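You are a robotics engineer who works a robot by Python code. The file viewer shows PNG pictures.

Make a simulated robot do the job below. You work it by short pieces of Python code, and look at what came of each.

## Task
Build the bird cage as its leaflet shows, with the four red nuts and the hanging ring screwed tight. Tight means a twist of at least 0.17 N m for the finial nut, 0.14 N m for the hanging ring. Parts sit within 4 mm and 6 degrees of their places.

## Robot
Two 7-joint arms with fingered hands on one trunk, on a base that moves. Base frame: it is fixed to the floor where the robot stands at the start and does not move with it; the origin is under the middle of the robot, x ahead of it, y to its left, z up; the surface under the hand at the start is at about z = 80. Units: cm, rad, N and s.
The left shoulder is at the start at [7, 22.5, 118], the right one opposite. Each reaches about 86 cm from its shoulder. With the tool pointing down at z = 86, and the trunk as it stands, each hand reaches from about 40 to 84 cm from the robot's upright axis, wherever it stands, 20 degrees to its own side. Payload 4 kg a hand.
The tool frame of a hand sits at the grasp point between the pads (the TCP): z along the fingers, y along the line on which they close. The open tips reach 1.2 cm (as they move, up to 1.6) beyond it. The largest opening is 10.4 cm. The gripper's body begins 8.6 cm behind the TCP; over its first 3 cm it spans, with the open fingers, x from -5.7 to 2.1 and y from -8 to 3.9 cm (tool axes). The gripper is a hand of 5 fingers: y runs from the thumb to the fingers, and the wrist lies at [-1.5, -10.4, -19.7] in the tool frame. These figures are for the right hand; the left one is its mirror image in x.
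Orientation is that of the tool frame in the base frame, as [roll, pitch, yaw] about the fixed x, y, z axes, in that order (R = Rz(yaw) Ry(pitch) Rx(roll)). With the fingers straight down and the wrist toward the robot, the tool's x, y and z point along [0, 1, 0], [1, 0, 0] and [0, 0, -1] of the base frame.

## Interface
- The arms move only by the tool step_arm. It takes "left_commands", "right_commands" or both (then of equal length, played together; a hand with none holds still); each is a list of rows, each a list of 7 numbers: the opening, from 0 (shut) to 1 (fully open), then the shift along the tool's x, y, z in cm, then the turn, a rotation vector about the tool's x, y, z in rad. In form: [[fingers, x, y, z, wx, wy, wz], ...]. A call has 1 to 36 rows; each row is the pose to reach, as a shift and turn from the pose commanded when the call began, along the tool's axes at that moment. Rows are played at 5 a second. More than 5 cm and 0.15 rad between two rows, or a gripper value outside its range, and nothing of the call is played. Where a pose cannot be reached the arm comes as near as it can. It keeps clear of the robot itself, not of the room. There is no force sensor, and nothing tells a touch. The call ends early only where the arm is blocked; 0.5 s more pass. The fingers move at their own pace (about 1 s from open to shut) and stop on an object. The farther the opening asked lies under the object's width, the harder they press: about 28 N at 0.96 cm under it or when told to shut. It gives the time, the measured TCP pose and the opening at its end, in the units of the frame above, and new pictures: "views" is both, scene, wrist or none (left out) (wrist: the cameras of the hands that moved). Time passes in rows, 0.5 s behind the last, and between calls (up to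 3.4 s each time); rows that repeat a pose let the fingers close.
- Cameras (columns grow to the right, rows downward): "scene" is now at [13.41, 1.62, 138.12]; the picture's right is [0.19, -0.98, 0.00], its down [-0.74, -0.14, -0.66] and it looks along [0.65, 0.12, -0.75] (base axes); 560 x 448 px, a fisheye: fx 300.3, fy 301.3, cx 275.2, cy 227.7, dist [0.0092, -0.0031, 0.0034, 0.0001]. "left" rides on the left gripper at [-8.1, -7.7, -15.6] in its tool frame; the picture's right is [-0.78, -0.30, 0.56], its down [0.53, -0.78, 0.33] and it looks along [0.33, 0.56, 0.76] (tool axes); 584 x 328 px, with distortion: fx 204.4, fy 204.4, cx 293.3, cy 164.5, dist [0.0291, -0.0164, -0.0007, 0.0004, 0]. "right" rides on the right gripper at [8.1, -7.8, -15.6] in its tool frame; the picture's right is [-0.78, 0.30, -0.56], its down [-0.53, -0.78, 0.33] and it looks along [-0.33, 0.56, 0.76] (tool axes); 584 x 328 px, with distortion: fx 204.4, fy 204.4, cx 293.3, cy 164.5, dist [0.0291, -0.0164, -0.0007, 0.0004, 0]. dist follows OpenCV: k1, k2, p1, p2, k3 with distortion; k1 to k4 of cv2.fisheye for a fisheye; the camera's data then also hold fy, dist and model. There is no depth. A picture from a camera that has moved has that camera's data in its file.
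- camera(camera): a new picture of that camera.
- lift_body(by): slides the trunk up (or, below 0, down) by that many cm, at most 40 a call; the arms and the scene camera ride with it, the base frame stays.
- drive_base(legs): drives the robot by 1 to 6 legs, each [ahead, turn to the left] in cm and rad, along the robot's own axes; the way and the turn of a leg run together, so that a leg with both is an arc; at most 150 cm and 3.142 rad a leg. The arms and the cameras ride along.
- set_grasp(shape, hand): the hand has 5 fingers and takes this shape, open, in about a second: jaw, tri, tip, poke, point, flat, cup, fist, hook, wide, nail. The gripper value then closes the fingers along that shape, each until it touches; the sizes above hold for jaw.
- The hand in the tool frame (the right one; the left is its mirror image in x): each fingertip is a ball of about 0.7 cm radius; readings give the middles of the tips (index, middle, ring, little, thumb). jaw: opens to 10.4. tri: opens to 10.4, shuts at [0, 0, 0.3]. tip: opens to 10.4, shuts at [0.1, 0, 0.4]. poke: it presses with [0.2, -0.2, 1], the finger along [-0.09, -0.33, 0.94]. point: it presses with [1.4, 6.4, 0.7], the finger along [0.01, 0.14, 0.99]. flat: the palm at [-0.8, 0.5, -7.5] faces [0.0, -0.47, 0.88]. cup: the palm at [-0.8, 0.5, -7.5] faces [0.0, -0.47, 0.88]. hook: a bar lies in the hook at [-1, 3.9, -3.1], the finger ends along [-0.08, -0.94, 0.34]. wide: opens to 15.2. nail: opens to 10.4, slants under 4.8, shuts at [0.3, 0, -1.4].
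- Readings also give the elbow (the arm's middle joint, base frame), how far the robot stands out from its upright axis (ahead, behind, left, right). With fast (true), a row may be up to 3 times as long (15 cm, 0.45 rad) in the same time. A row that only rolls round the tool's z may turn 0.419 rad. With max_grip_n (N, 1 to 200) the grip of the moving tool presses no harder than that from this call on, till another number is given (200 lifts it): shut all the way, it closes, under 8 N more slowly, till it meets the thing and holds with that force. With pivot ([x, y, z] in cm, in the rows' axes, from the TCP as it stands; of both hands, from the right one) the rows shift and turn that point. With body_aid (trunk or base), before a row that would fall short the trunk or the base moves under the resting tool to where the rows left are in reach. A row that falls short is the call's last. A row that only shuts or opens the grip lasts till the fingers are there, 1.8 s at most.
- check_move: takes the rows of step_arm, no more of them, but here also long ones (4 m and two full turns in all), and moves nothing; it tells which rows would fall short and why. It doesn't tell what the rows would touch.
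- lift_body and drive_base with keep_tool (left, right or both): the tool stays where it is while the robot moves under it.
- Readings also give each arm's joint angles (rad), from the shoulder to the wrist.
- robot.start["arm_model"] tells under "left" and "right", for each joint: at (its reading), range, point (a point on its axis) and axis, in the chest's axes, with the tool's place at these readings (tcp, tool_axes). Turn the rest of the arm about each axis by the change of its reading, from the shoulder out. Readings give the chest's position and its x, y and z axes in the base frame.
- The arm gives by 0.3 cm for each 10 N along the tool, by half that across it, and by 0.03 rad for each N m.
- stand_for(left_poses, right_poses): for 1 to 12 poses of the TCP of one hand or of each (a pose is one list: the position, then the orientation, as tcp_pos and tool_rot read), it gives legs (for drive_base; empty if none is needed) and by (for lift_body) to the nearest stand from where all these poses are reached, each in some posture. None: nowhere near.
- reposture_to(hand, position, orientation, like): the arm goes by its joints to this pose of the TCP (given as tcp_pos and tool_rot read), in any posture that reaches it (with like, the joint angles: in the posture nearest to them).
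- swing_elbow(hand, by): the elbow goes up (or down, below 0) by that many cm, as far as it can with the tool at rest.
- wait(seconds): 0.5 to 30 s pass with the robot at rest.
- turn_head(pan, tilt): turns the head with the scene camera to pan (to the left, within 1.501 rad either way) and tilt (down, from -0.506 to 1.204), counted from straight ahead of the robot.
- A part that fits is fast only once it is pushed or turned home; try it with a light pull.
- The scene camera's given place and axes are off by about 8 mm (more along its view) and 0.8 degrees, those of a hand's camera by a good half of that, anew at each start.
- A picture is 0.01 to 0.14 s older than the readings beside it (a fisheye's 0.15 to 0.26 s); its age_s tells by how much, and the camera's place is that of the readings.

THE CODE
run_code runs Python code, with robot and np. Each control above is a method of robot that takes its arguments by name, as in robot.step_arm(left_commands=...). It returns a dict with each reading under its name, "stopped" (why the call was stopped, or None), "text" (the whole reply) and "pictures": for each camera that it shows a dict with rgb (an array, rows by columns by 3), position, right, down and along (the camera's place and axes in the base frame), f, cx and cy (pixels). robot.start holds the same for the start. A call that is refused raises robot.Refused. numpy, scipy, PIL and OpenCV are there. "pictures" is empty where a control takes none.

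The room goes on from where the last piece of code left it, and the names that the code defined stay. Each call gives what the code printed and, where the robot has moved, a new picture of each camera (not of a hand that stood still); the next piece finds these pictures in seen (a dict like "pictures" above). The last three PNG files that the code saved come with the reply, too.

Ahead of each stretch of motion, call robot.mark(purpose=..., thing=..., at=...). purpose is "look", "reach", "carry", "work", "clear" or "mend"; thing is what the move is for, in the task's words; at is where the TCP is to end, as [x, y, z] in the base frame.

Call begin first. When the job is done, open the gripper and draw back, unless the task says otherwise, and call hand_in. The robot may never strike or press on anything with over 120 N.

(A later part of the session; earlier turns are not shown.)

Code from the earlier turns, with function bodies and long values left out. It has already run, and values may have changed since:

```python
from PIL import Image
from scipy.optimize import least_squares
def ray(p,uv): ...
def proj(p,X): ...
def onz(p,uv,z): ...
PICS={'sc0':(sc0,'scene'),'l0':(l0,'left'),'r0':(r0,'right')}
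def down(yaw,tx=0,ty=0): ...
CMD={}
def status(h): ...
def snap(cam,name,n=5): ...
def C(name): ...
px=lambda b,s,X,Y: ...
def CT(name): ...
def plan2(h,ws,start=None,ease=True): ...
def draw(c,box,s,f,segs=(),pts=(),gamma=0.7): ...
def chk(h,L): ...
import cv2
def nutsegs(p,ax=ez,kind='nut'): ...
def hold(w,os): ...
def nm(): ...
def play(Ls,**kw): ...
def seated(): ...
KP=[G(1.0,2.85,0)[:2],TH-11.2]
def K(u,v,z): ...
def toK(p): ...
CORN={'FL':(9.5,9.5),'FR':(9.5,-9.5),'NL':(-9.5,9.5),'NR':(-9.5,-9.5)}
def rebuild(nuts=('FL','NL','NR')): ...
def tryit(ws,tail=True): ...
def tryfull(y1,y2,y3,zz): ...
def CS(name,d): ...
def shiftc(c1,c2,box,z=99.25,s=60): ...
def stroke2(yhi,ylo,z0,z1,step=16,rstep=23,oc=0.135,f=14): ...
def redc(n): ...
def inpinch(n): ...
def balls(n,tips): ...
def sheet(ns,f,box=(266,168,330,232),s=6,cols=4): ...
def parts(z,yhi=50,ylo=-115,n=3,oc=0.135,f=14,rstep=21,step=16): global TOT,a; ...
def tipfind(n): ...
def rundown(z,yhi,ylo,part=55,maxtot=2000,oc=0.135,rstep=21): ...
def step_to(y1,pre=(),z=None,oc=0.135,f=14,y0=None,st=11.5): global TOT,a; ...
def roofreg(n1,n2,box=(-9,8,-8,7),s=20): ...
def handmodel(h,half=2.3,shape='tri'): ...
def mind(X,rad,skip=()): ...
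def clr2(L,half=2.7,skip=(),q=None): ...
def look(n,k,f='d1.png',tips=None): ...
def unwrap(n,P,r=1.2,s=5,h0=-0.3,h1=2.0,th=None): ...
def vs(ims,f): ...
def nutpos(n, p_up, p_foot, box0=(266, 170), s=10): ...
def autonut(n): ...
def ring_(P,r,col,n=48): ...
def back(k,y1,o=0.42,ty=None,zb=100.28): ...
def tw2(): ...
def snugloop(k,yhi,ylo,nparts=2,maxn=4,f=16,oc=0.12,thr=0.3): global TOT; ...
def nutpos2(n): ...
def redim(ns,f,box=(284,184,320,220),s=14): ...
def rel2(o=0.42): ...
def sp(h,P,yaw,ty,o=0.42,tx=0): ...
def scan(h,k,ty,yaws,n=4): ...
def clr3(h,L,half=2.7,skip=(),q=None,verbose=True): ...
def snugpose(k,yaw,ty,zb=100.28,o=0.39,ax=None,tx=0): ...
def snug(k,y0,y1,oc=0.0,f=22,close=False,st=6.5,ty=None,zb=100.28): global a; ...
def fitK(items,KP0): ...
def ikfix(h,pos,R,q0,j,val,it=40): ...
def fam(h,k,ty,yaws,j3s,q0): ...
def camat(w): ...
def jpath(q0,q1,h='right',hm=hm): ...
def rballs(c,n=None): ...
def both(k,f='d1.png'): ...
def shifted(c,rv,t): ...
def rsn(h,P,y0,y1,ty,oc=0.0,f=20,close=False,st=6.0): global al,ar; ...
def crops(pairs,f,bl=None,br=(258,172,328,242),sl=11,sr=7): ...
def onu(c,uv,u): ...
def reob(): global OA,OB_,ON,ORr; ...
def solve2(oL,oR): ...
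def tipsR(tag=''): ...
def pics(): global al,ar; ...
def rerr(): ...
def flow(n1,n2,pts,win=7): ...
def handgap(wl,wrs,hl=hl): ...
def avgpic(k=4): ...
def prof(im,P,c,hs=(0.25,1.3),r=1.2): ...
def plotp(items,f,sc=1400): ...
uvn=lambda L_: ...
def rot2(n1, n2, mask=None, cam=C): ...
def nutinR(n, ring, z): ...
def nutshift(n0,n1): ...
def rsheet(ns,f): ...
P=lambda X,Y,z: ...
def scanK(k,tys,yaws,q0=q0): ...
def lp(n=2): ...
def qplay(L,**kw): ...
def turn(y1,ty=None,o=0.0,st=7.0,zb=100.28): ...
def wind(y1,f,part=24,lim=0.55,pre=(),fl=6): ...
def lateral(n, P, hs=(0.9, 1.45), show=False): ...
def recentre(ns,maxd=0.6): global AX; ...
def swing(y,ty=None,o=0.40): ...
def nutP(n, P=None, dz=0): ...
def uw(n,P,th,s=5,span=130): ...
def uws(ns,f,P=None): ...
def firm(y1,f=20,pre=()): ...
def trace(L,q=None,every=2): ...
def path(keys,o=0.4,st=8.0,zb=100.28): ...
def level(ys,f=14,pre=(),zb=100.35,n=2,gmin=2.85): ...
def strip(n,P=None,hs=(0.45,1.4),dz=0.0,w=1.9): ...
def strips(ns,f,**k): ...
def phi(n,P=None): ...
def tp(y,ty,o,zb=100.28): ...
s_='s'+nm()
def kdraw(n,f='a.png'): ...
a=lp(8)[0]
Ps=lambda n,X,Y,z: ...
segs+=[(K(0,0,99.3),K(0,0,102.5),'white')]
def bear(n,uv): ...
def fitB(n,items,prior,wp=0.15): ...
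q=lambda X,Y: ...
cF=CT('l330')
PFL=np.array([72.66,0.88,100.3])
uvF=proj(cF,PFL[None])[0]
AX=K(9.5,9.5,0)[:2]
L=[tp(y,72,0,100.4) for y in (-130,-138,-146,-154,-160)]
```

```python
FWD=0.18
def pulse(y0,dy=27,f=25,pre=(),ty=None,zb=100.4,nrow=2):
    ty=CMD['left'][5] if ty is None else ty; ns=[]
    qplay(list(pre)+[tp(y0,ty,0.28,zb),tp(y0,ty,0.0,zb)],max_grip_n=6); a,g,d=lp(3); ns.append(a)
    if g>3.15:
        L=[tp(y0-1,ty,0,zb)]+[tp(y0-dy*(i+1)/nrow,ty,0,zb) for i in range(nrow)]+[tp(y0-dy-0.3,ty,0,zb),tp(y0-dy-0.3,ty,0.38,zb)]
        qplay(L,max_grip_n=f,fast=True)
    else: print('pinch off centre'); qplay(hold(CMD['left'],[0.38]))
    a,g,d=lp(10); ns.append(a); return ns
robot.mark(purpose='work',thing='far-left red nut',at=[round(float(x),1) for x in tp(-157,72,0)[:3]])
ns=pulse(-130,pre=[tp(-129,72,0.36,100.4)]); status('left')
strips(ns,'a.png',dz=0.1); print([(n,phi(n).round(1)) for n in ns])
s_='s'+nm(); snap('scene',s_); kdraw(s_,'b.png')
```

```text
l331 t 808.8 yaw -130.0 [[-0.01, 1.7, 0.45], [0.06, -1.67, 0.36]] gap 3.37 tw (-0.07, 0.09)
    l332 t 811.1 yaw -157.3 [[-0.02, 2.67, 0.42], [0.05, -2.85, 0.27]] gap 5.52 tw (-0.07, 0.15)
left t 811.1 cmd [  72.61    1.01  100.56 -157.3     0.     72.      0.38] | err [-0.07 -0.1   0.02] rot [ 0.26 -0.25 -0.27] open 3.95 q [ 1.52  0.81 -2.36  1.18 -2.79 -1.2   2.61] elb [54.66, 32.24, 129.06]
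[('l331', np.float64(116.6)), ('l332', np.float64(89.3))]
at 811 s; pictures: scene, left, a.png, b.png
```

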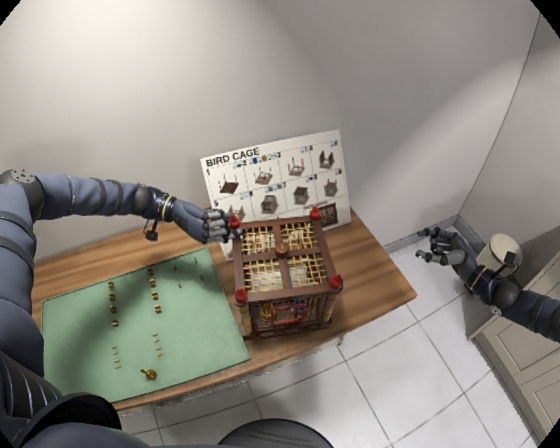

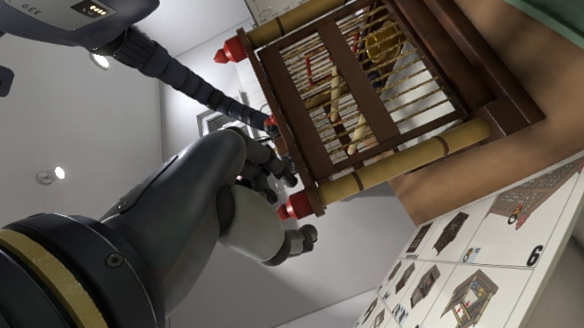

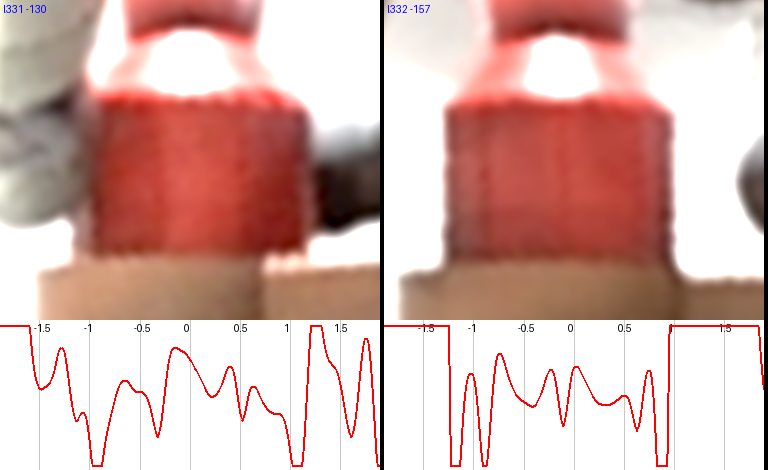

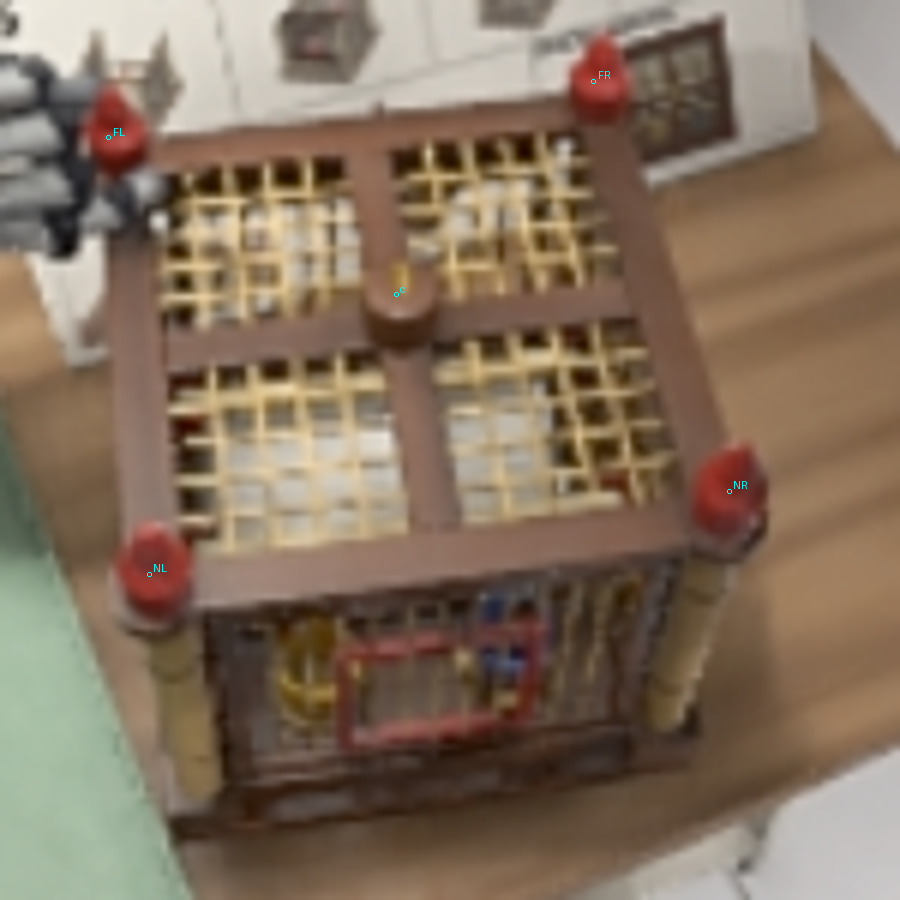

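```python
e=np.array([1.0,0.0]); AX=AX+0.10*np.array([0.9,-0.3]); print(AX)
L=turn(-139,o=0.38,st=8.3,zb=100.4)+[tp(y,72,0,100.4) for y in (-146,-153,-160,-166)]; trace(L,every=1); chk('left',L)
```

```text
[72.76  0.85]
[-151.    0.   72.] [ 1.58  0.84 -2.42  1.3  -2.68 -1.07  2.54] dq 0.13 mg 0.14 e 0.00 clr 0.7 roof_16 elb [ 54.  33. 130.]
[-145.    0.   72.] [ 1.59  0.89 -2.42  1.41 -2.61 -0.94  2.49] dq 0.13 mg 0.14 e 0.00 clr 0.7 roof_16 elb [ 53.  35. 130.]
[-139.    0.   72.] [ 1.58  0.95 -2.39  1.51 -2.53 -0.8   2.43] dq 0.14 mg 0.18 e 0.00 clr 0.8 roof_15 elb [ 52.  36. 130.]
[-146.    0.   72.] [ 1.6   0.88 -2.43  1.39 -2.61 -0.96  2.5 ] dq 0.16 mg 0.13 e 0.00 clr 0.7 roof_16 elb [ 54.  35. 130.]
[-153.    0.   72.] [ 1.59  0.81 -2.46  1.27 -2.67 -1.12  2.54] dq 0.16 mg 0.11 e 0.00 clr 0.8 roof_16 elb [ 55.  33. 130.]
[-160.    0.   72.] [ 1.56  0.74 -2.47  1.12 -2.71 -1.28  2.57] dq 0.16 mg 0.09 e 0.00 clr 0.9 roof_16 elb [ 56.  30. 130.]
[-166.    0.   72.] [ 1.53  0.68 -2.48  0.99 -2.74 -1.43  2.58] dq 0.14 mg 0.09 e 0.00 clr 1.1 roof_16 elb [ 56.  28. 129.]
every row is in reach
left fingertips at the last pose, as now bent (base frame): [[70.2, -0.1, 100.4], [72.1, 5.1, 102.9], [72.3, 5.5, 104.7], [72.3, 5.8, 106.0], [75.5, 1.3, 100.5]]
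at 811 s; pictures: scene
```

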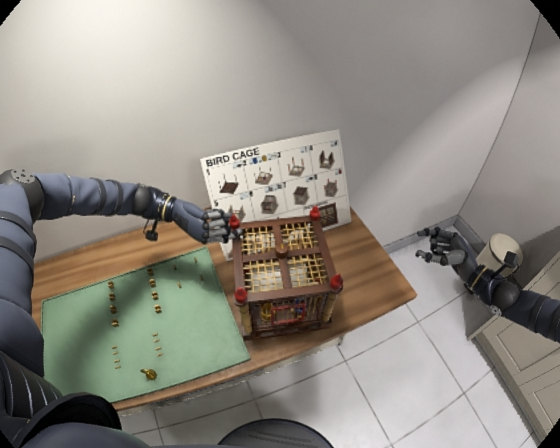

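```python
robot.mark(purpose='work',thing='far-left red nut',at=[round(float(x),1) for x in tp(-166,72,0)[:3]])
ns=pulse(-140,dy=26,pre=turn(-141,o=0.36,st=8.3,zb=100.4)); status('left')
strips(ns,'a.png',dz=0.1); print([(n,phi(n).round(1)) for n in ns])
s_='s'+nm(); snap('scene',s_); kdraw(s_,'b.png')
```

```text
l334 t 813.5 yaw -140.0 [[-0.06, 1.9, 0.33], [-0.01, -1.78, 0.28]] gap 3.68 tw (-0.05, 0.05)
    l335 t 815.8 yaw -166.3 [[-0.01, 2.58, 0.42], [0.0, -2.81, 0.17]] gap 5.4 tw (-0.01, 0.25)
left t 815.8 cmd [  72.72    0.99  100.56 -166.3     0.     72.      0.38] | err [ 0.15  0.02 -0.05] rot [ 0.21  0.02 -0.28] open 4.17 q [ 1.49  0.7  -2.37  0.97 -2.83 -1.43  2.63] elb [56.16, 28.84, 128.06]
[('l334', np.float64(106.6)), ('l335', np.float64(80.3))]
at 816 s; pictures: scene, left, a.png, b.png
```

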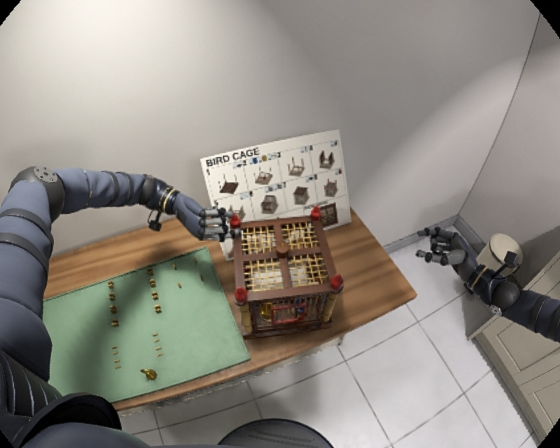

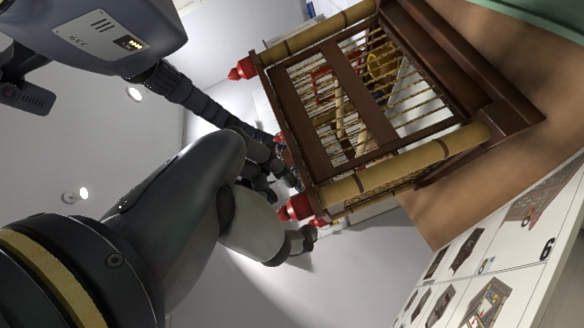

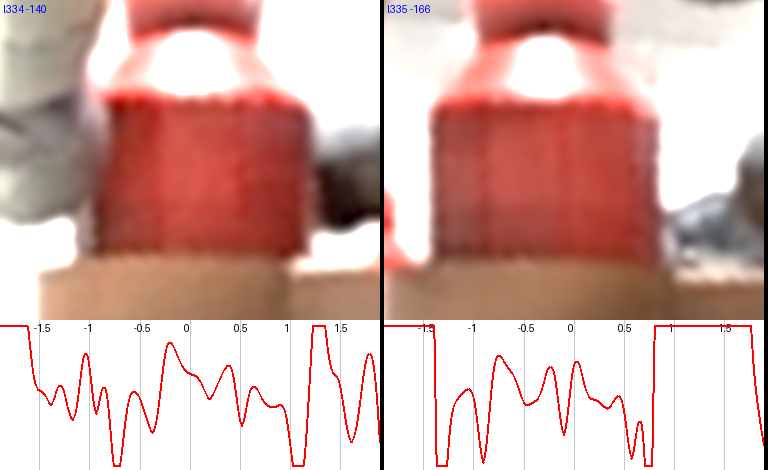

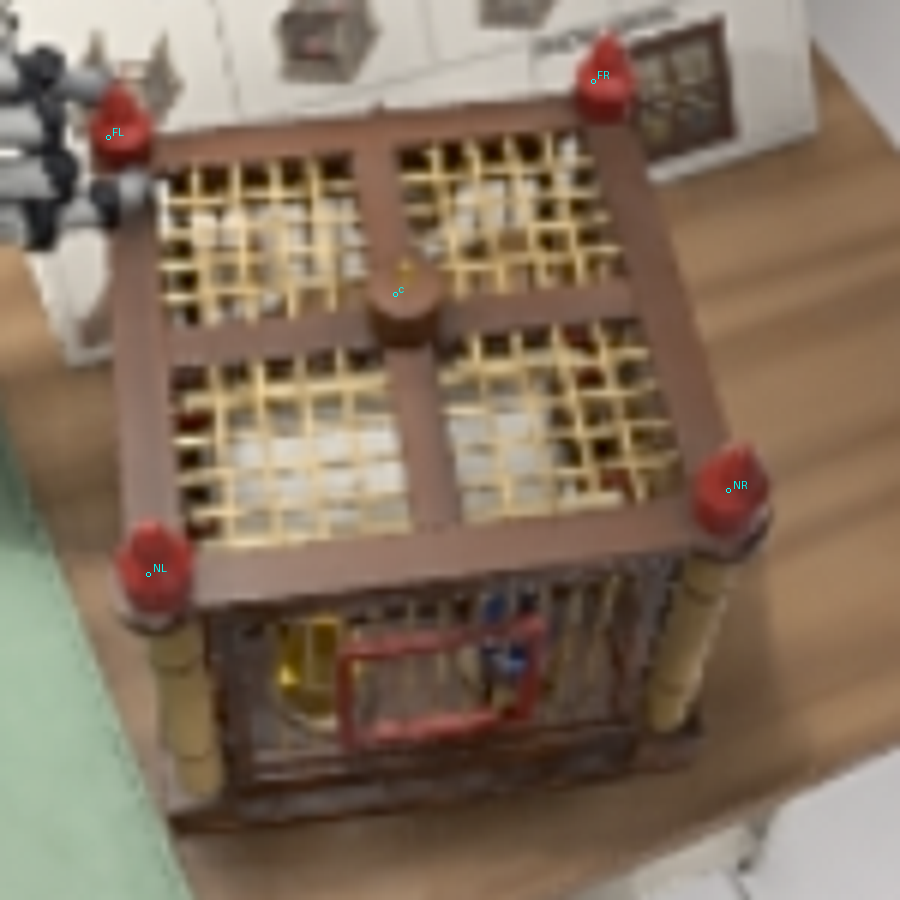

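```python
KP[0]=np.array(KP[0])+[0.1,-0.15]; KP[1]-=0.6; print(K(9.5,9.5,0),K(-9.5,9.5,0)); reob()
AXFL=AX.copy(); AX=K(-9.5,9.5,0)[:2]
w0=CMD['left'].copy()
for ty in (72,80):
    w1=tp(-150,ty,0.38,100.4)
    L=plan2('left',[dict(t=[0,0,-3.5],d=[0,0,0.5],v=2),dict(p=w1[:3]+down(*w1[3:6])@[0,0,-3.5],yaw=-150,ty=ty,v=4),dict(p=w1[:3],v=2)])
    q=trace(L,every=3)
    print(' up');trace([tp(y,ty,0,100.4) for y in np.arange(-150,-60,8)],q=q,every=2)
    print(' down');trace([tp(y,ty,0,100.4) for y in np.arange(-150,-200,-8)],q=q,every=2)
```

```text
[72.87  0.63  0.  ] [53.88 -0.11  0.  ]
[-166.    0.   72.] [ 1.55  0.73 -2.47  1.02 -2.79 -1.44  2.59] dq 0.09 mg 0.08 e 0.00 clr 2.9 roof_16 elb [ 56.  30. 129.]
[-160.   -0.   72.] [ 1.72  0.98 -2.56  1.56 -2.82 -1.08  2.49] dq 0.22 mg 0.01 e 0.00 clr 4.0 roof_16 elb [ 52.  37. 133.]
[-151.    0.   72.] [ 1.69  1.25 -2.55  2.03 -2.84 -0.67  2.35] dq 0.11 mg 0.02 e 0.00 clr 3.1 nutNL elb [ 46.  44. 131.]
[-150.   -0.   72.] [ 1.59  1.17 -2.47  2.04 -2.7  -0.6   2.23] dq 0.08 mg 0.10 e 0.00 clr 2.2 nutNL elb [ 47.  42. 130.]
 up
[-150.    0.   72.] [ 1.6   1.17 -2.48  2.04 -2.69 -0.6   2.22] dq 0.01 mg 0.09 e 0.00 clr 2.2 nutNL elb [ 48.  42. 130.]
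[-134.    0.   72.] [ 1.15  1.31 -2.04  2.2  -2.25 -0.34  1.75] dq 0.31 mg 0.31 e 0.00 clr 2.2 nutNL elb [ 43.  45. 126.]
[-118.    0.   72.] [ 0.66  1.28 -1.62  2.33 -1.27 -0.42  0.71] dq 0.48 mg 0.19 e 0.00 clr 2.2 nutNL elb [ 41.  45. 123.]
[-102.    0.   72.] [ 0.51  1.14 -1.56  2.4  -0.94 -0.8   0.33] dq 0.20 mg 0.11 e 0.00 clr 2.1 roof_13 elb [ 41.  43. 118.]
[-86.   0.  72.] [ 0.36  0.93 -1.46  2.41 -0.88 -1.17  0.15] dq 0.18 mg 0.10 e 0.00 clr 1.5 roof_13 elb [ 40.  39. 112.]
[-70.   0.  72.] [ 0.2   0.68 -1.3   2.35 -0.93 -1.43 -0.  ] dq 0.13 mg 0.16 e 0.00 clr 0.9 roof_12 elb [ 37.  34. 105.]
[-62.   0.  72.] [ 0.11  0.54 -1.2   2.3  -1.   -1.51 -0.08] dq 0.14 mg 0.22 e 0.00 clr 0.8 roof_12 elb [ 34.  31. 102.]
 down
[-150.    0.   72.] [ 1.6   1.17 -2.48  2.04 -2.69 -0.6   2.22] dq 0.01 mg 0.09 e 0.00 clr 2.2 nutNL elb [ 48.  42. 130.]
[-166.    0.   72.] [ 1.7   1.01 -2.56  1.86 -2.85 -0.88  2.38] dq 0.14 mg 0.01 e 1.12 clr 2.0 roof_16 elb [ 51.  38. 132.]
[-182.    0.   72.] [ 1.73  0.82 -2.56  1.67 -2.85 -1.17  2.4 ] dq 0.14 mg 0.01 e 5.06 clr 1.4 roof_16 elb [ 54.  33. 133.]
[-198.    0.   72.] [ 1.72  0.63 -2.56  1.47 -2.85 -1.43  2.36] dq 0.13 mg 0.01 e 8.04 clr 1.0 roof_16 elb [ 57.  27. 134.]
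[-166.    0.   72.] [ 1.55  0.73 -2.47  1.02 -2.79 -1.44  2.59] dq 0.09 mg 0.07 e 0.00 clr 2.9 roof_16 elb [ 56.  30. 129.]
[-161.    1.   75.] [ 1.66  1.   -2.51  1.54 -2.81 -1.11  2.44] dq 0.21 mg 0.05 e 0.00 clr 3.8 roof_16 elb [ 51.  38. 132.]
[-152.    0.   79.] [ 1.47  1.26 -2.38  1.97 -2.8  -0.77  2.18] dq 0.10 mg 0.07 e 0.00 clr 3.3 nutNL elb [ 45.  44. 129.]
[-150.    0.   80.] [ 1.38  1.2  -2.29  1.98 -2.7  -0.7   2.09] dq 0.06 mg 0.17 e 0.00 clr 2.2 nutNL elb [ 47.  43. 128.]
 up
[-150.    0.   80.] [ 1.38  1.2  -2.3   1.98 -2.69 -0.7   2.09] dq 0.00 mg 0.17 e 0.00 clr 2.2 nutNL elb [ 47.  43. 128.]
[-134.    0.   80.] [ 1.    1.29 -1.97  2.14 -2.26 -0.5   1.62] dq 0.28 mg 0.37 e 0.00 clr 2.2 nutNL elb [ 43.  45. 125.]
[-118.    0.   80.] [ 0.59  1.25 -1.63  2.26 -1.57 -0.54  0.85] dq 0.38 mg 0.25 e 0.00 clr 2.2 nutNL elb [ 41.  45. 121.]
[-102.    0.   80.] [ 0.4   1.11 -1.52  2.33 -1.19 -0.83  0.39] dq 0.19 mg 0.18 e 0.00 clr 2.0 roof_13 elb [ 40.  43. 116.]
[-86.   0.  80.] [ 0.25  0.9  -1.41  2.34 -1.09 -1.14  0.15] dq 0.15 mg 0.18 e 0.00 clr 1.2 roof_13 elb [ 38.  39. 110.]
[-70.   0.  80.] [ 0.11  0.65 -1.27  2.27 -1.12 -1.37 -0.03] dq 0.13 mg 0.24 e 0.00 clr 0.6 roof_12 elb [ 34.  34. 104.]
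[-62.   0.  80.] [ 0.04  0.51 -1.18  2.22 -1.18 -1.43 -0.1 ] dq 0.14 mg 0.29 e 0.00 clr 0.4 roof_12 elb [ 31.  31. 102.]
 down
[-150.    0.   80.] [ 1.38  1.2  -2.3   1.98 -2.69 -0.7   2.09] dq 0.00 mg 0.17 e 0.00 clr 2.2 nutNL elb [ 47.  43. 128.]
[-166.    0.   80.] [ 1.56  1.03 -2.48  1.79 -2.84 -0.98  2.24] dq 0.14 mg 0.02 e 0.00 clr 1.9 roof_16 elb [ 51.  39. 130.]
[-182.    0.   80.] [ 1.63  0.82 -2.56  1.6  -2.85 -1.26  2.26] dq 0.14 mg 0.01 e 2.08 clr 1.2 roof_16 elb [ 55.  33. 131.]
[-198.    0.   80.] [ 1.62  0.63 -2.56  1.39 -2.85 -1.52  2.25] dq 0.13 mg 0.01 e 5.43 clr 0.6 roof_16 elb [ 57.  27. 131.]
at 816 s; pictures: none, as the robot has not moved
```

```python
TY=78
w1=tp(-90,TY,0.42,100.4); Rw=down(*w1[3:6])
L=plan2('left',[dict(t=[0,0,-3.6],d=[0,0,0.4],o=0.42,v=2),dict(p=[60,7.0,101.5],yaw=-135,ty=TY,v=4,w=8),dict(p=w1[:3]+Rw@[0,0,-4.2]+[0,1.5,0],yaw=-97,v=4,w=8),dict(p=w1[:3]+Rw@[0,0,-2.2],yaw=-91,v=2),dict(p=w1[:3],yaw=-90,v=1.5)])
trace(L,every=1); chk('left',L); print(len(L))
```

```text
[-166.    0.   72.] [ 1.55  0.73 -2.46  1.02 -2.79 -1.44  2.59] dq 0.09 mg 0.07 e 0.00 clr 2.9 roof_16 elb [ 56.  30. 129.]
[-164.    0.   72.] [ 1.6   0.8  -2.49  1.14 -2.79 -1.37  2.56] dq 0.12 mg 0.07 e 0.00 clr 4.2 roof_16 elb [ 55.  32. 130.]
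[-160.    1.   73.] [ 1.65  0.93 -2.5   1.35 -2.79 -1.22  2.51] dq 0.21 mg 0.07 e 0.00 clr 4.7 roof_16 elb [ 53.  36. 131.]
[-153.    2.   75.] [ 1.66  1.08 -2.48  1.58 -2.77 -1.01  2.44] dq 0.23 mg 0.09 e 0.00 clr 4.8 roof_16 elb [ 50.  40. 131.]
[-145.    1.   76.] [ 1.59  1.24 -2.4   1.77 -2.75 -0.83  2.35] dq 0.19 mg 0.11 e 0.00 clr 4.9 roof_16 elb [ 46.  43. 130.]
[-137.    1.   77.] [ 1.42  1.37 -2.25  1.94 -2.66 -0.67  2.19] dq 0.17 mg 0.20 e 0.00 clr 4.3 nutNL elb [ 42.  46. 129.]
[-129.    0.   78.] [ 1.16  1.43 -2.05  2.09 -2.41 -0.55  1.88] dq 0.32 mg 0.43 e 0.00 clr 2.8 nutNL elb [ 40.  47. 128.]
[-121.    0.   78.] [ 0.9   1.42 -1.87  2.22 -1.95 -0.51  1.37] dq 0.50 mg 0.30 e 0.00 clr 1.4 nutNL elb [ 40.  47. 127.]
[-113.   -0.   78.] [ 0.69  1.37 -1.77  2.32 -1.54 -0.61  0.88] dq 0.49 mg 0.19 e 0.00 clr 1.6 nutNL elb [ 40.  46. 125.]
[-106.    0.   78.] [ 0.54  1.26 -1.71  2.4  -1.3  -0.8   0.55] dq 0.33 mg 0.11 e 0.00 clr 3.0 nutNL elb [ 40.  45. 121.]
[-99.  -0.  78.] [ 0.41  1.13 -1.65  2.43 -1.19 -0.98  0.34] dq 0.20 mg 0.08 e 0.00 clr 4.0 nutNL elb [ 40.  43. 117.]
[-94.   0.  78.] [ 0.34  1.03 -1.57  2.42 -1.13 -1.08  0.23] dq 0.11 mg 0.09 e 0.00 clr 4.1 nutNL elb [ 39.  42. 114.]
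[-91.   0.  78.] [ 0.31  0.98 -1.5   2.39 -1.08 -1.09  0.19] dq 0.07 mg 0.12 e 0.00 clr 2.8 roof_13 elb [ 39.  41. 112.]
[-90.  -0.  78.] [ 0.3   0.96 -1.44  2.36 -1.04 -1.07  0.19] dq 0.06 mg 0.15 e 0.00 clr 1.5 roof_13 elb [ 39.  41. 112.]
every row is in reach
left fingertips at the last pose, as now bent (base frame): [[54.1, -2.8, 100.4], [49.2, 0.2, 102.4], [48.8, 0.5, 104.1], [48.3, 0.7, 105.3], [54.0, 2.6, 100.5]]
14
at 816 s; pictures: scene
```

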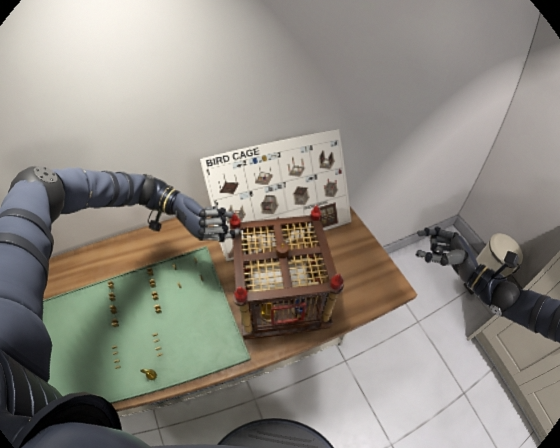

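```python
def tipclr(L,half=2.9):
    out=[]
    for w in L:
        R=down(*w[3:6]); X=np.array([[0,half,.36],[0,-half,.3]])@R.T+w[:3]; d,n,j=mind(X,np.array([.75,.75]),()); out.append('%.1f%s'%(d,str(n)[:5]))
    return out
L=plan2('left',[dict(t=[0,0,-3.6],d=[0,0,0.4],o=0.42,v=2),dict(p=[59,7.5,101.5],yaw=-137,ty=TY,v=4,w=8),dict(p=[51.5,6.0,101.2],yaw=-115,v=4,w=8),dict(p=w1[:3]+Rw@[0,0,-4.4]+[0,1.0,0],yaw=-97,v=4,w=8),dict(p=w1[:3]+Rw@[0,0,-2.2],yaw=-91,v=2),dict(p=w1[:3],yaw=-90,v=1.5)])
tc=tipclr(L); print(tc,len(L)); clr3('left',L)
assert min(float(t[:t.index('.')+2]) for t in tc[1:-2])>0.5
robot.mark(purpose='reach',thing='near-left red nut',at=[round(float(x),1) for x in w1[:3]])
qplay(L); b=lp(10)[0]; status('left'); strips([b],'a.png',dz=0.1); print(phi(b))
segs=[]
for k in CORN: segs+=nutsegs(K(*CORN[k],99.4))+[(K(*CORN[k],99.3),K(*CORN[k],81),'white')]
segs+=[(K(0,0,99.3),K(0,0,102.5),'white')]
draw(CT(b),(150,0,550,260),4,'b.png',segs,(),gamma=0.7)
```

```text
['1.3roof_', '2.1nutFL', '3.0roof_', '3.3roof_', '3.8roof_', '3.9roof_', '2.6nutNL', '2.1nutNL', '1.9nutNL', '1.9nutNL', '2.0nutNL', '1.8nutNL', '1.0roof_', '0.5roof_'] 14
worst (1.46, 'roof_13', 13, [-0.4, 3.5, -2.2]) margin 0.05 ikerr 0.0 j6 [-1.4 -1.2 -0.8 -0.6 -0.7 -1.1 -1.2] dq 0.47 wrist-sh 26 q [ 0.51  0.97 -1.68  2.36 -1.03 -1.18  0.26] elb [ 42.  39. 114.]
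    l337 t 819.2 yaw -90.0 [[-0.06, 2.92, 0.42], [0.02, -3.05, 0.23]] gap 5.97 tw (-0.08, 0.19)
left t 819.2 cmd [ 53.72  -0.11 100.52 -90.    -0.    78.     0.42] | err [ 0.06 -0.06  0.03] rot [ 0.15  0.19 -0.33] open 4.47 q [ 0.77  0.94 -1.95  2.37 -1.   -1.3   0.34] elb [46.32, 37.96, 115.72]
156.13684977668672
at 819 s; pictures: scene, left, a.png, b.png
```

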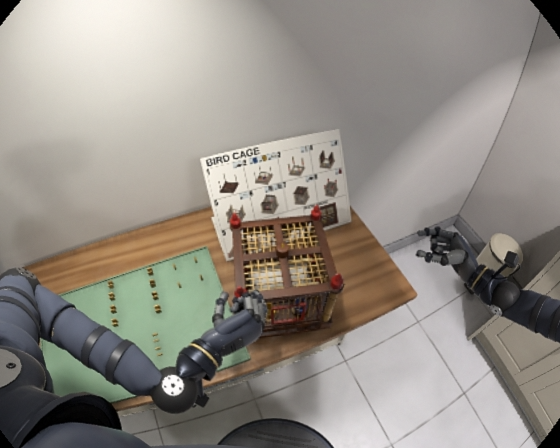

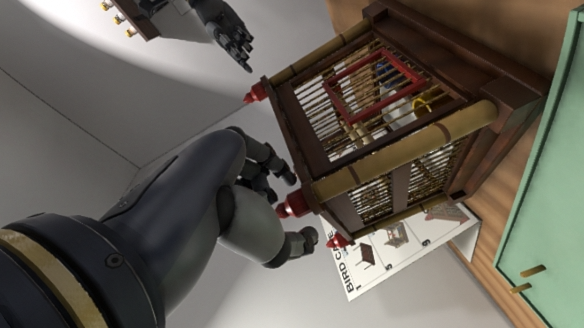

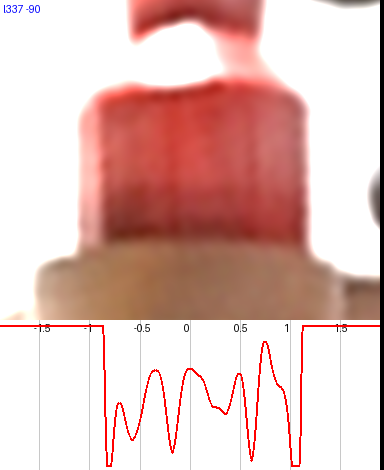

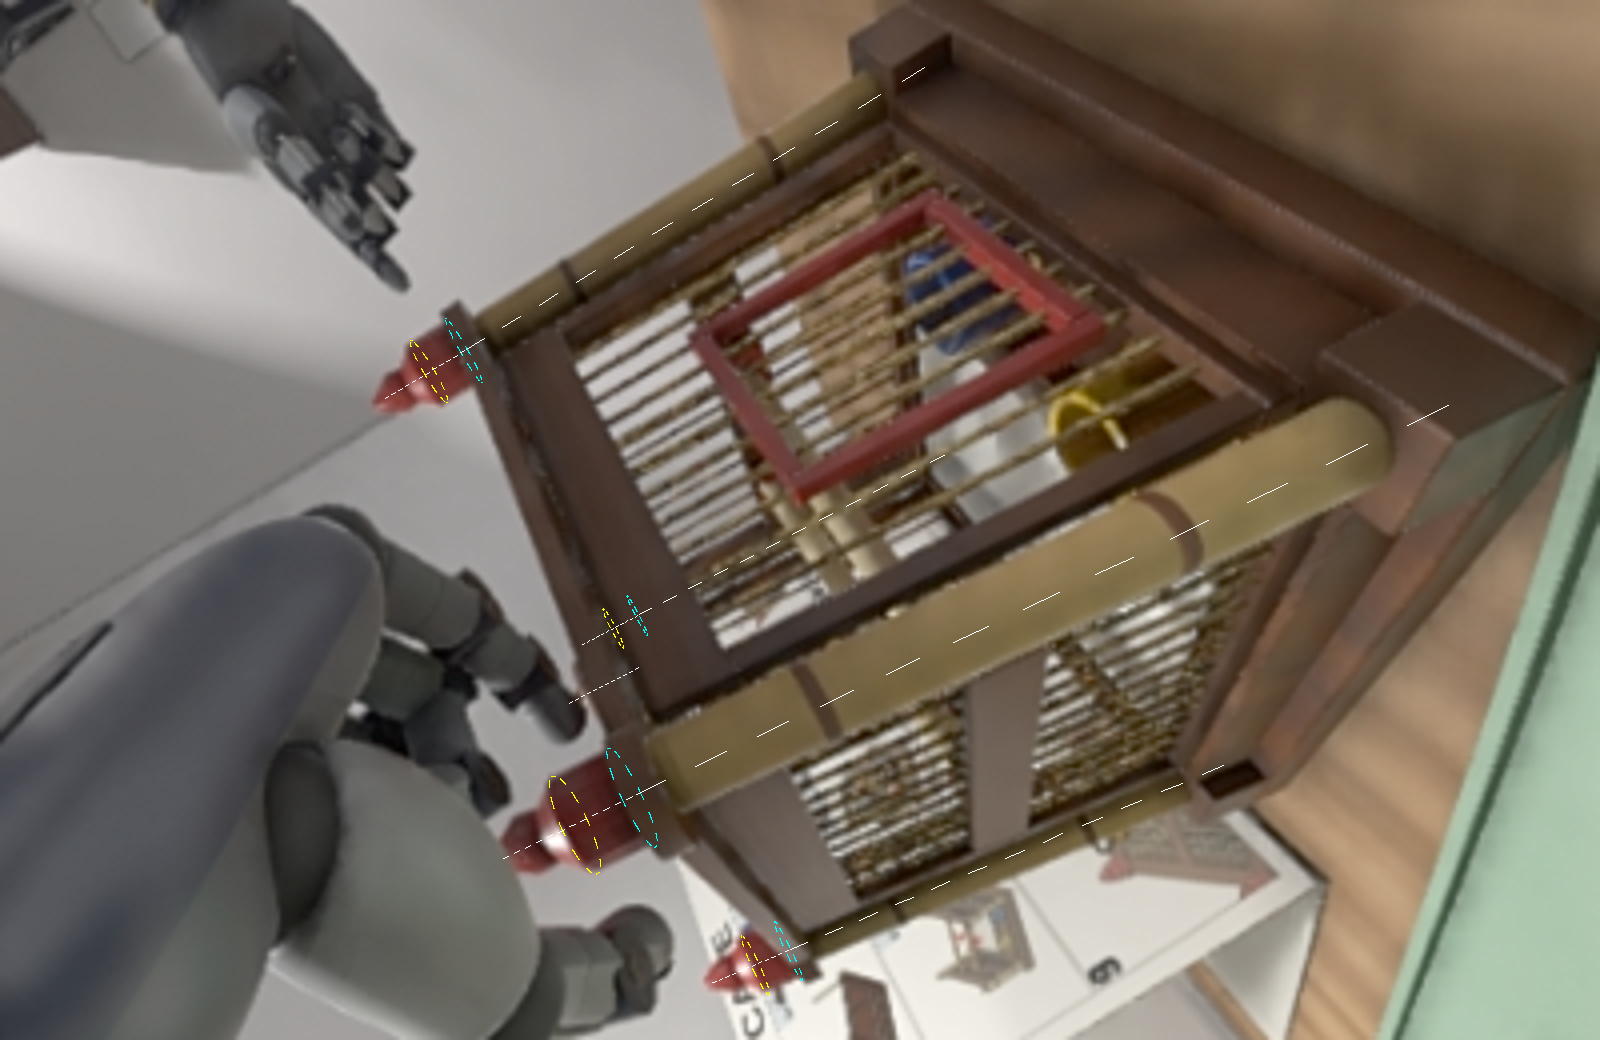

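```python
c_=CT(b); d_=np.r_[AX-c_['position'][:2],0]; d_/=np.linalg.norm(d_); e_=np.cross([0,0,1],d_)
uvF=proj(c_,(np.r_[AX,100.3]-0.04*e_)[None])[0]
fitB(b,[(CORN['NR'],q(375,404) if callable(q) else px((150,0),4,375,404),1),(CORN['FL'],px((150,0),4,707,978),1),(CORN['NL'],uvF,1.5)],np.r_[KP[0],KP[1]],wp=0.3)
print(AX,K(-9.5,9.5,0)); assert np.linalg.norm(AX-K(-9.5,9.5,0)[:2])<0.4; AX=K(-9.5,9.5,0)[:2]; reob()
robot.mark(purpose='work',thing='near-left red nut',at=[round(float(x),1) for x in tp(-115,TY,0)[:3]])
ns=pulse(-87,dy=27,pre=[tp(-88,TY,0.36,100.4)]); status('left')
strips(ns,'a.png',dz=0.1); print([(n,phi(n).round(1)) for n in ns])
```

```text
[63.85 -9.44  1.76] [-0.02  0.03  0.    0.03 -0.06 -0.03]
[53.88 -0.11] [54.06 -0.23  0.  ]
    l338 t 821.1 yaw -87.0 [[-0.15, 1.55, 0.49], [-0.05, -1.8, 0.28]] gap 3.36 tw (-0.1, 0.21)
    l339 t 823.4 yaw -114.3 [[0.01, 2.73, 0.37], [0.02, -2.92, 0.32]] gap 5.65 tw (-0.01, 0.05)
left t 823.4 cmd [  53.92   -0.17  100.52 -114.3     0.     78.      0.38] | err [-0.02 -0.09  0.01] rot [ 0.    0.08 -0.02] open 4.04 q [ 0.95  1.2  -2.02  2.3  -1.35 -0.7   0.73] elb [44.26, 43.28, 122.61]
[('l338', np.float64(159.1)), ('l339', np.float64(131.8))]
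at 823 s; pictures: scene, left, a.png
```

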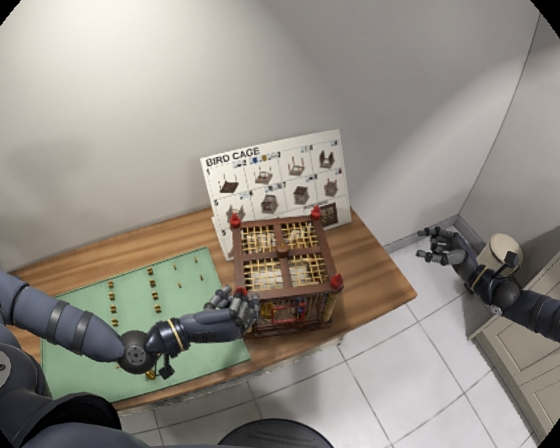

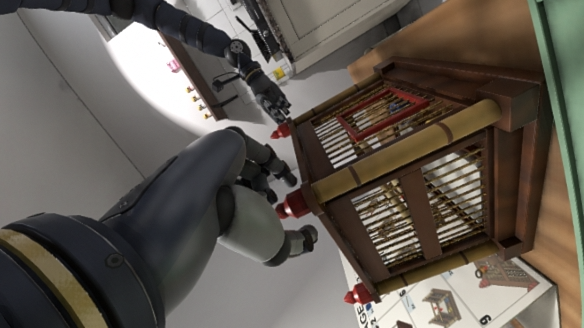

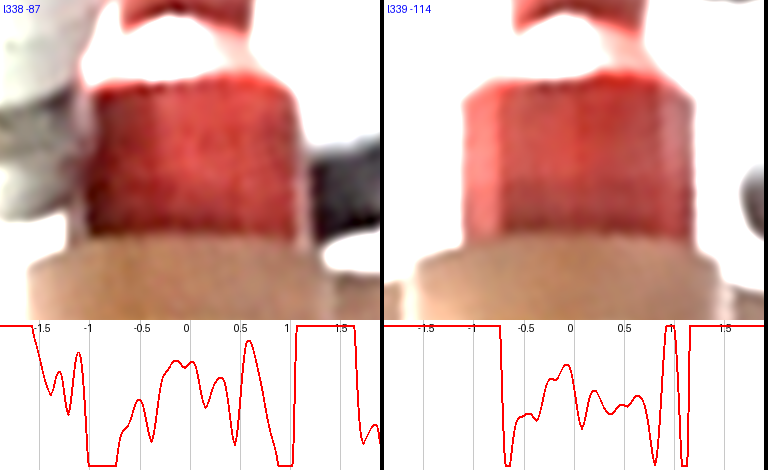

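```python
robot.mark(purpose='work',thing='near-left red nut',at=[round(float(x),1) for x in tp(-126,TY,0)[:3]])
ns=pulse(-99,dy=27,pre=turn(-100,o=0.36,st=8.3,zb=100.4)); status('left')
strips(ns,'a.png',dz=0.1); print([(n,phi(n).round(1)) for n in ns])
```

```text
l340 t 825.3 yaw -99.0 [[-0.08, 1.59, 0.41], [0.03, -1.87, 0.18]] gap 3.47 tw (-0.11, 0.23)
    l341 t 827.6 yaw -126.3 [[-0.01, 2.69, 0.39], [-0.05, -2.77, 0.2]] gap 5.46 tw (0.04, 0.19)
left t 827.6 cmd [  53.93   -0.14  100.52 -126.3     0.     78.      0.38] | err [0.04 0.03 0.03] rot [ 0.19 -0.19 -0.08] open 4.05 q [ 1.09  1.26 -2.1   2.22 -1.79 -0.51  1.19] elb [43.96, 44.05, 125.02]
[('l340', np.float64(147.1)), ('l341', np.float64(119.8))]
at 828 s; pictures: scene, left, a.png
```

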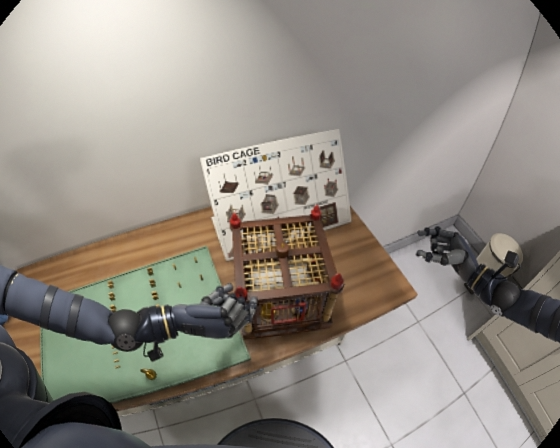

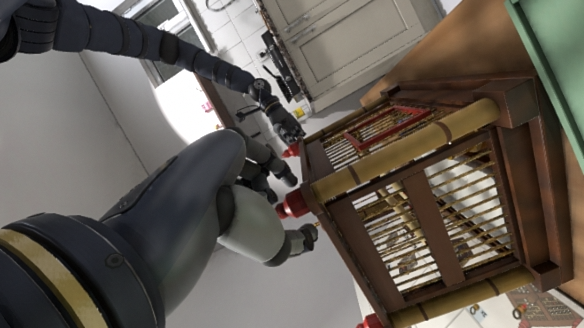

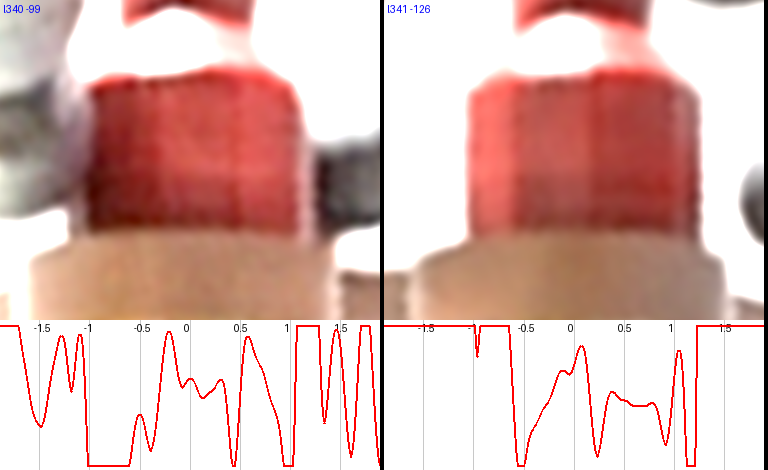

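```python
AX=AX+np.array([-0.06,-0.02])
robot.mark(purpose='work',thing='near-left red nut',at=[round(float(x),1) for x in tp(-135,TY,0)[:3]])
ns=pulse(-107.5,dy=27,pre=turn(-108.5,o=0.36,st=8.3,zb=100.4)); status('left')
strips(ns,'a.png',dz=0.1); print([(n,phi(n).round(1)) for n in ns])
```

```text
l342 t 830.2 yaw -107.5 [[-0.09, 1.59, 0.44], [0.02, -1.82, 0.39]] gap 3.41 tw (-0.11, 0.05)
    l343 t 832.6 yaw -134.8 [[0.01, 2.7, 0.34], [0.03, -2.67, 0.19]] gap 5.37 tw (-0.02, 0.15)
left t 832.6 cmd [  53.89   -0.14  100.52 -134.8     0.     78.      0.38] | err [ 0.18 -0.04  0.07] rot [ 0.11 -0.    0.25] open 4.06 q [ 1.23  1.25 -2.2   2.15 -2.18 -0.5   1.6 ] elb [44.78, 43.92, 126.47]
[('l342', np.float64(138.6)), ('l343', np.float64(111.3))]
at 833 s; pictures: scene, left, a.png
```

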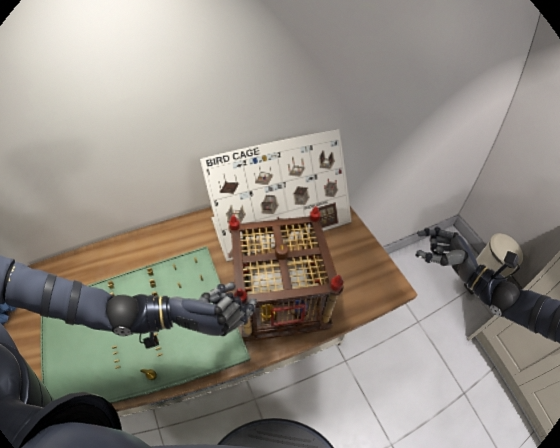

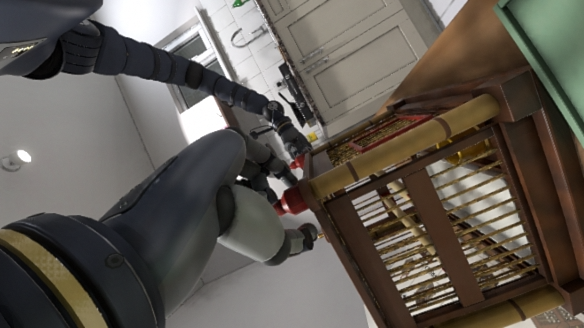

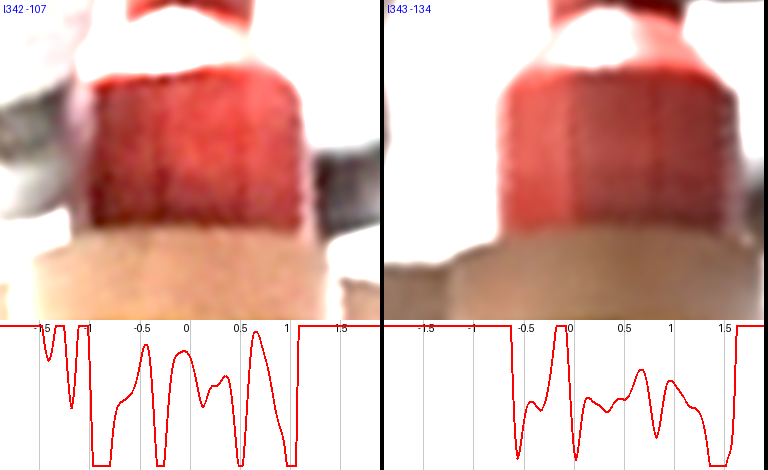

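```python
s_='s'+nm(); snap('scene',s_); kdraw(s_,'a.png')
segs=[]
for k in CORN: segs+=nutsegs(K(*CORN[k],99.4))+[(K(*CORN[k],99.3),K(*CORN[k],81),'white')]
draw(CT('l343'),(200,60,560,328),4,'b.png',segs,(),gamma=0.7)
```

```text
at 833 s; pictures: a.png, b.png
```

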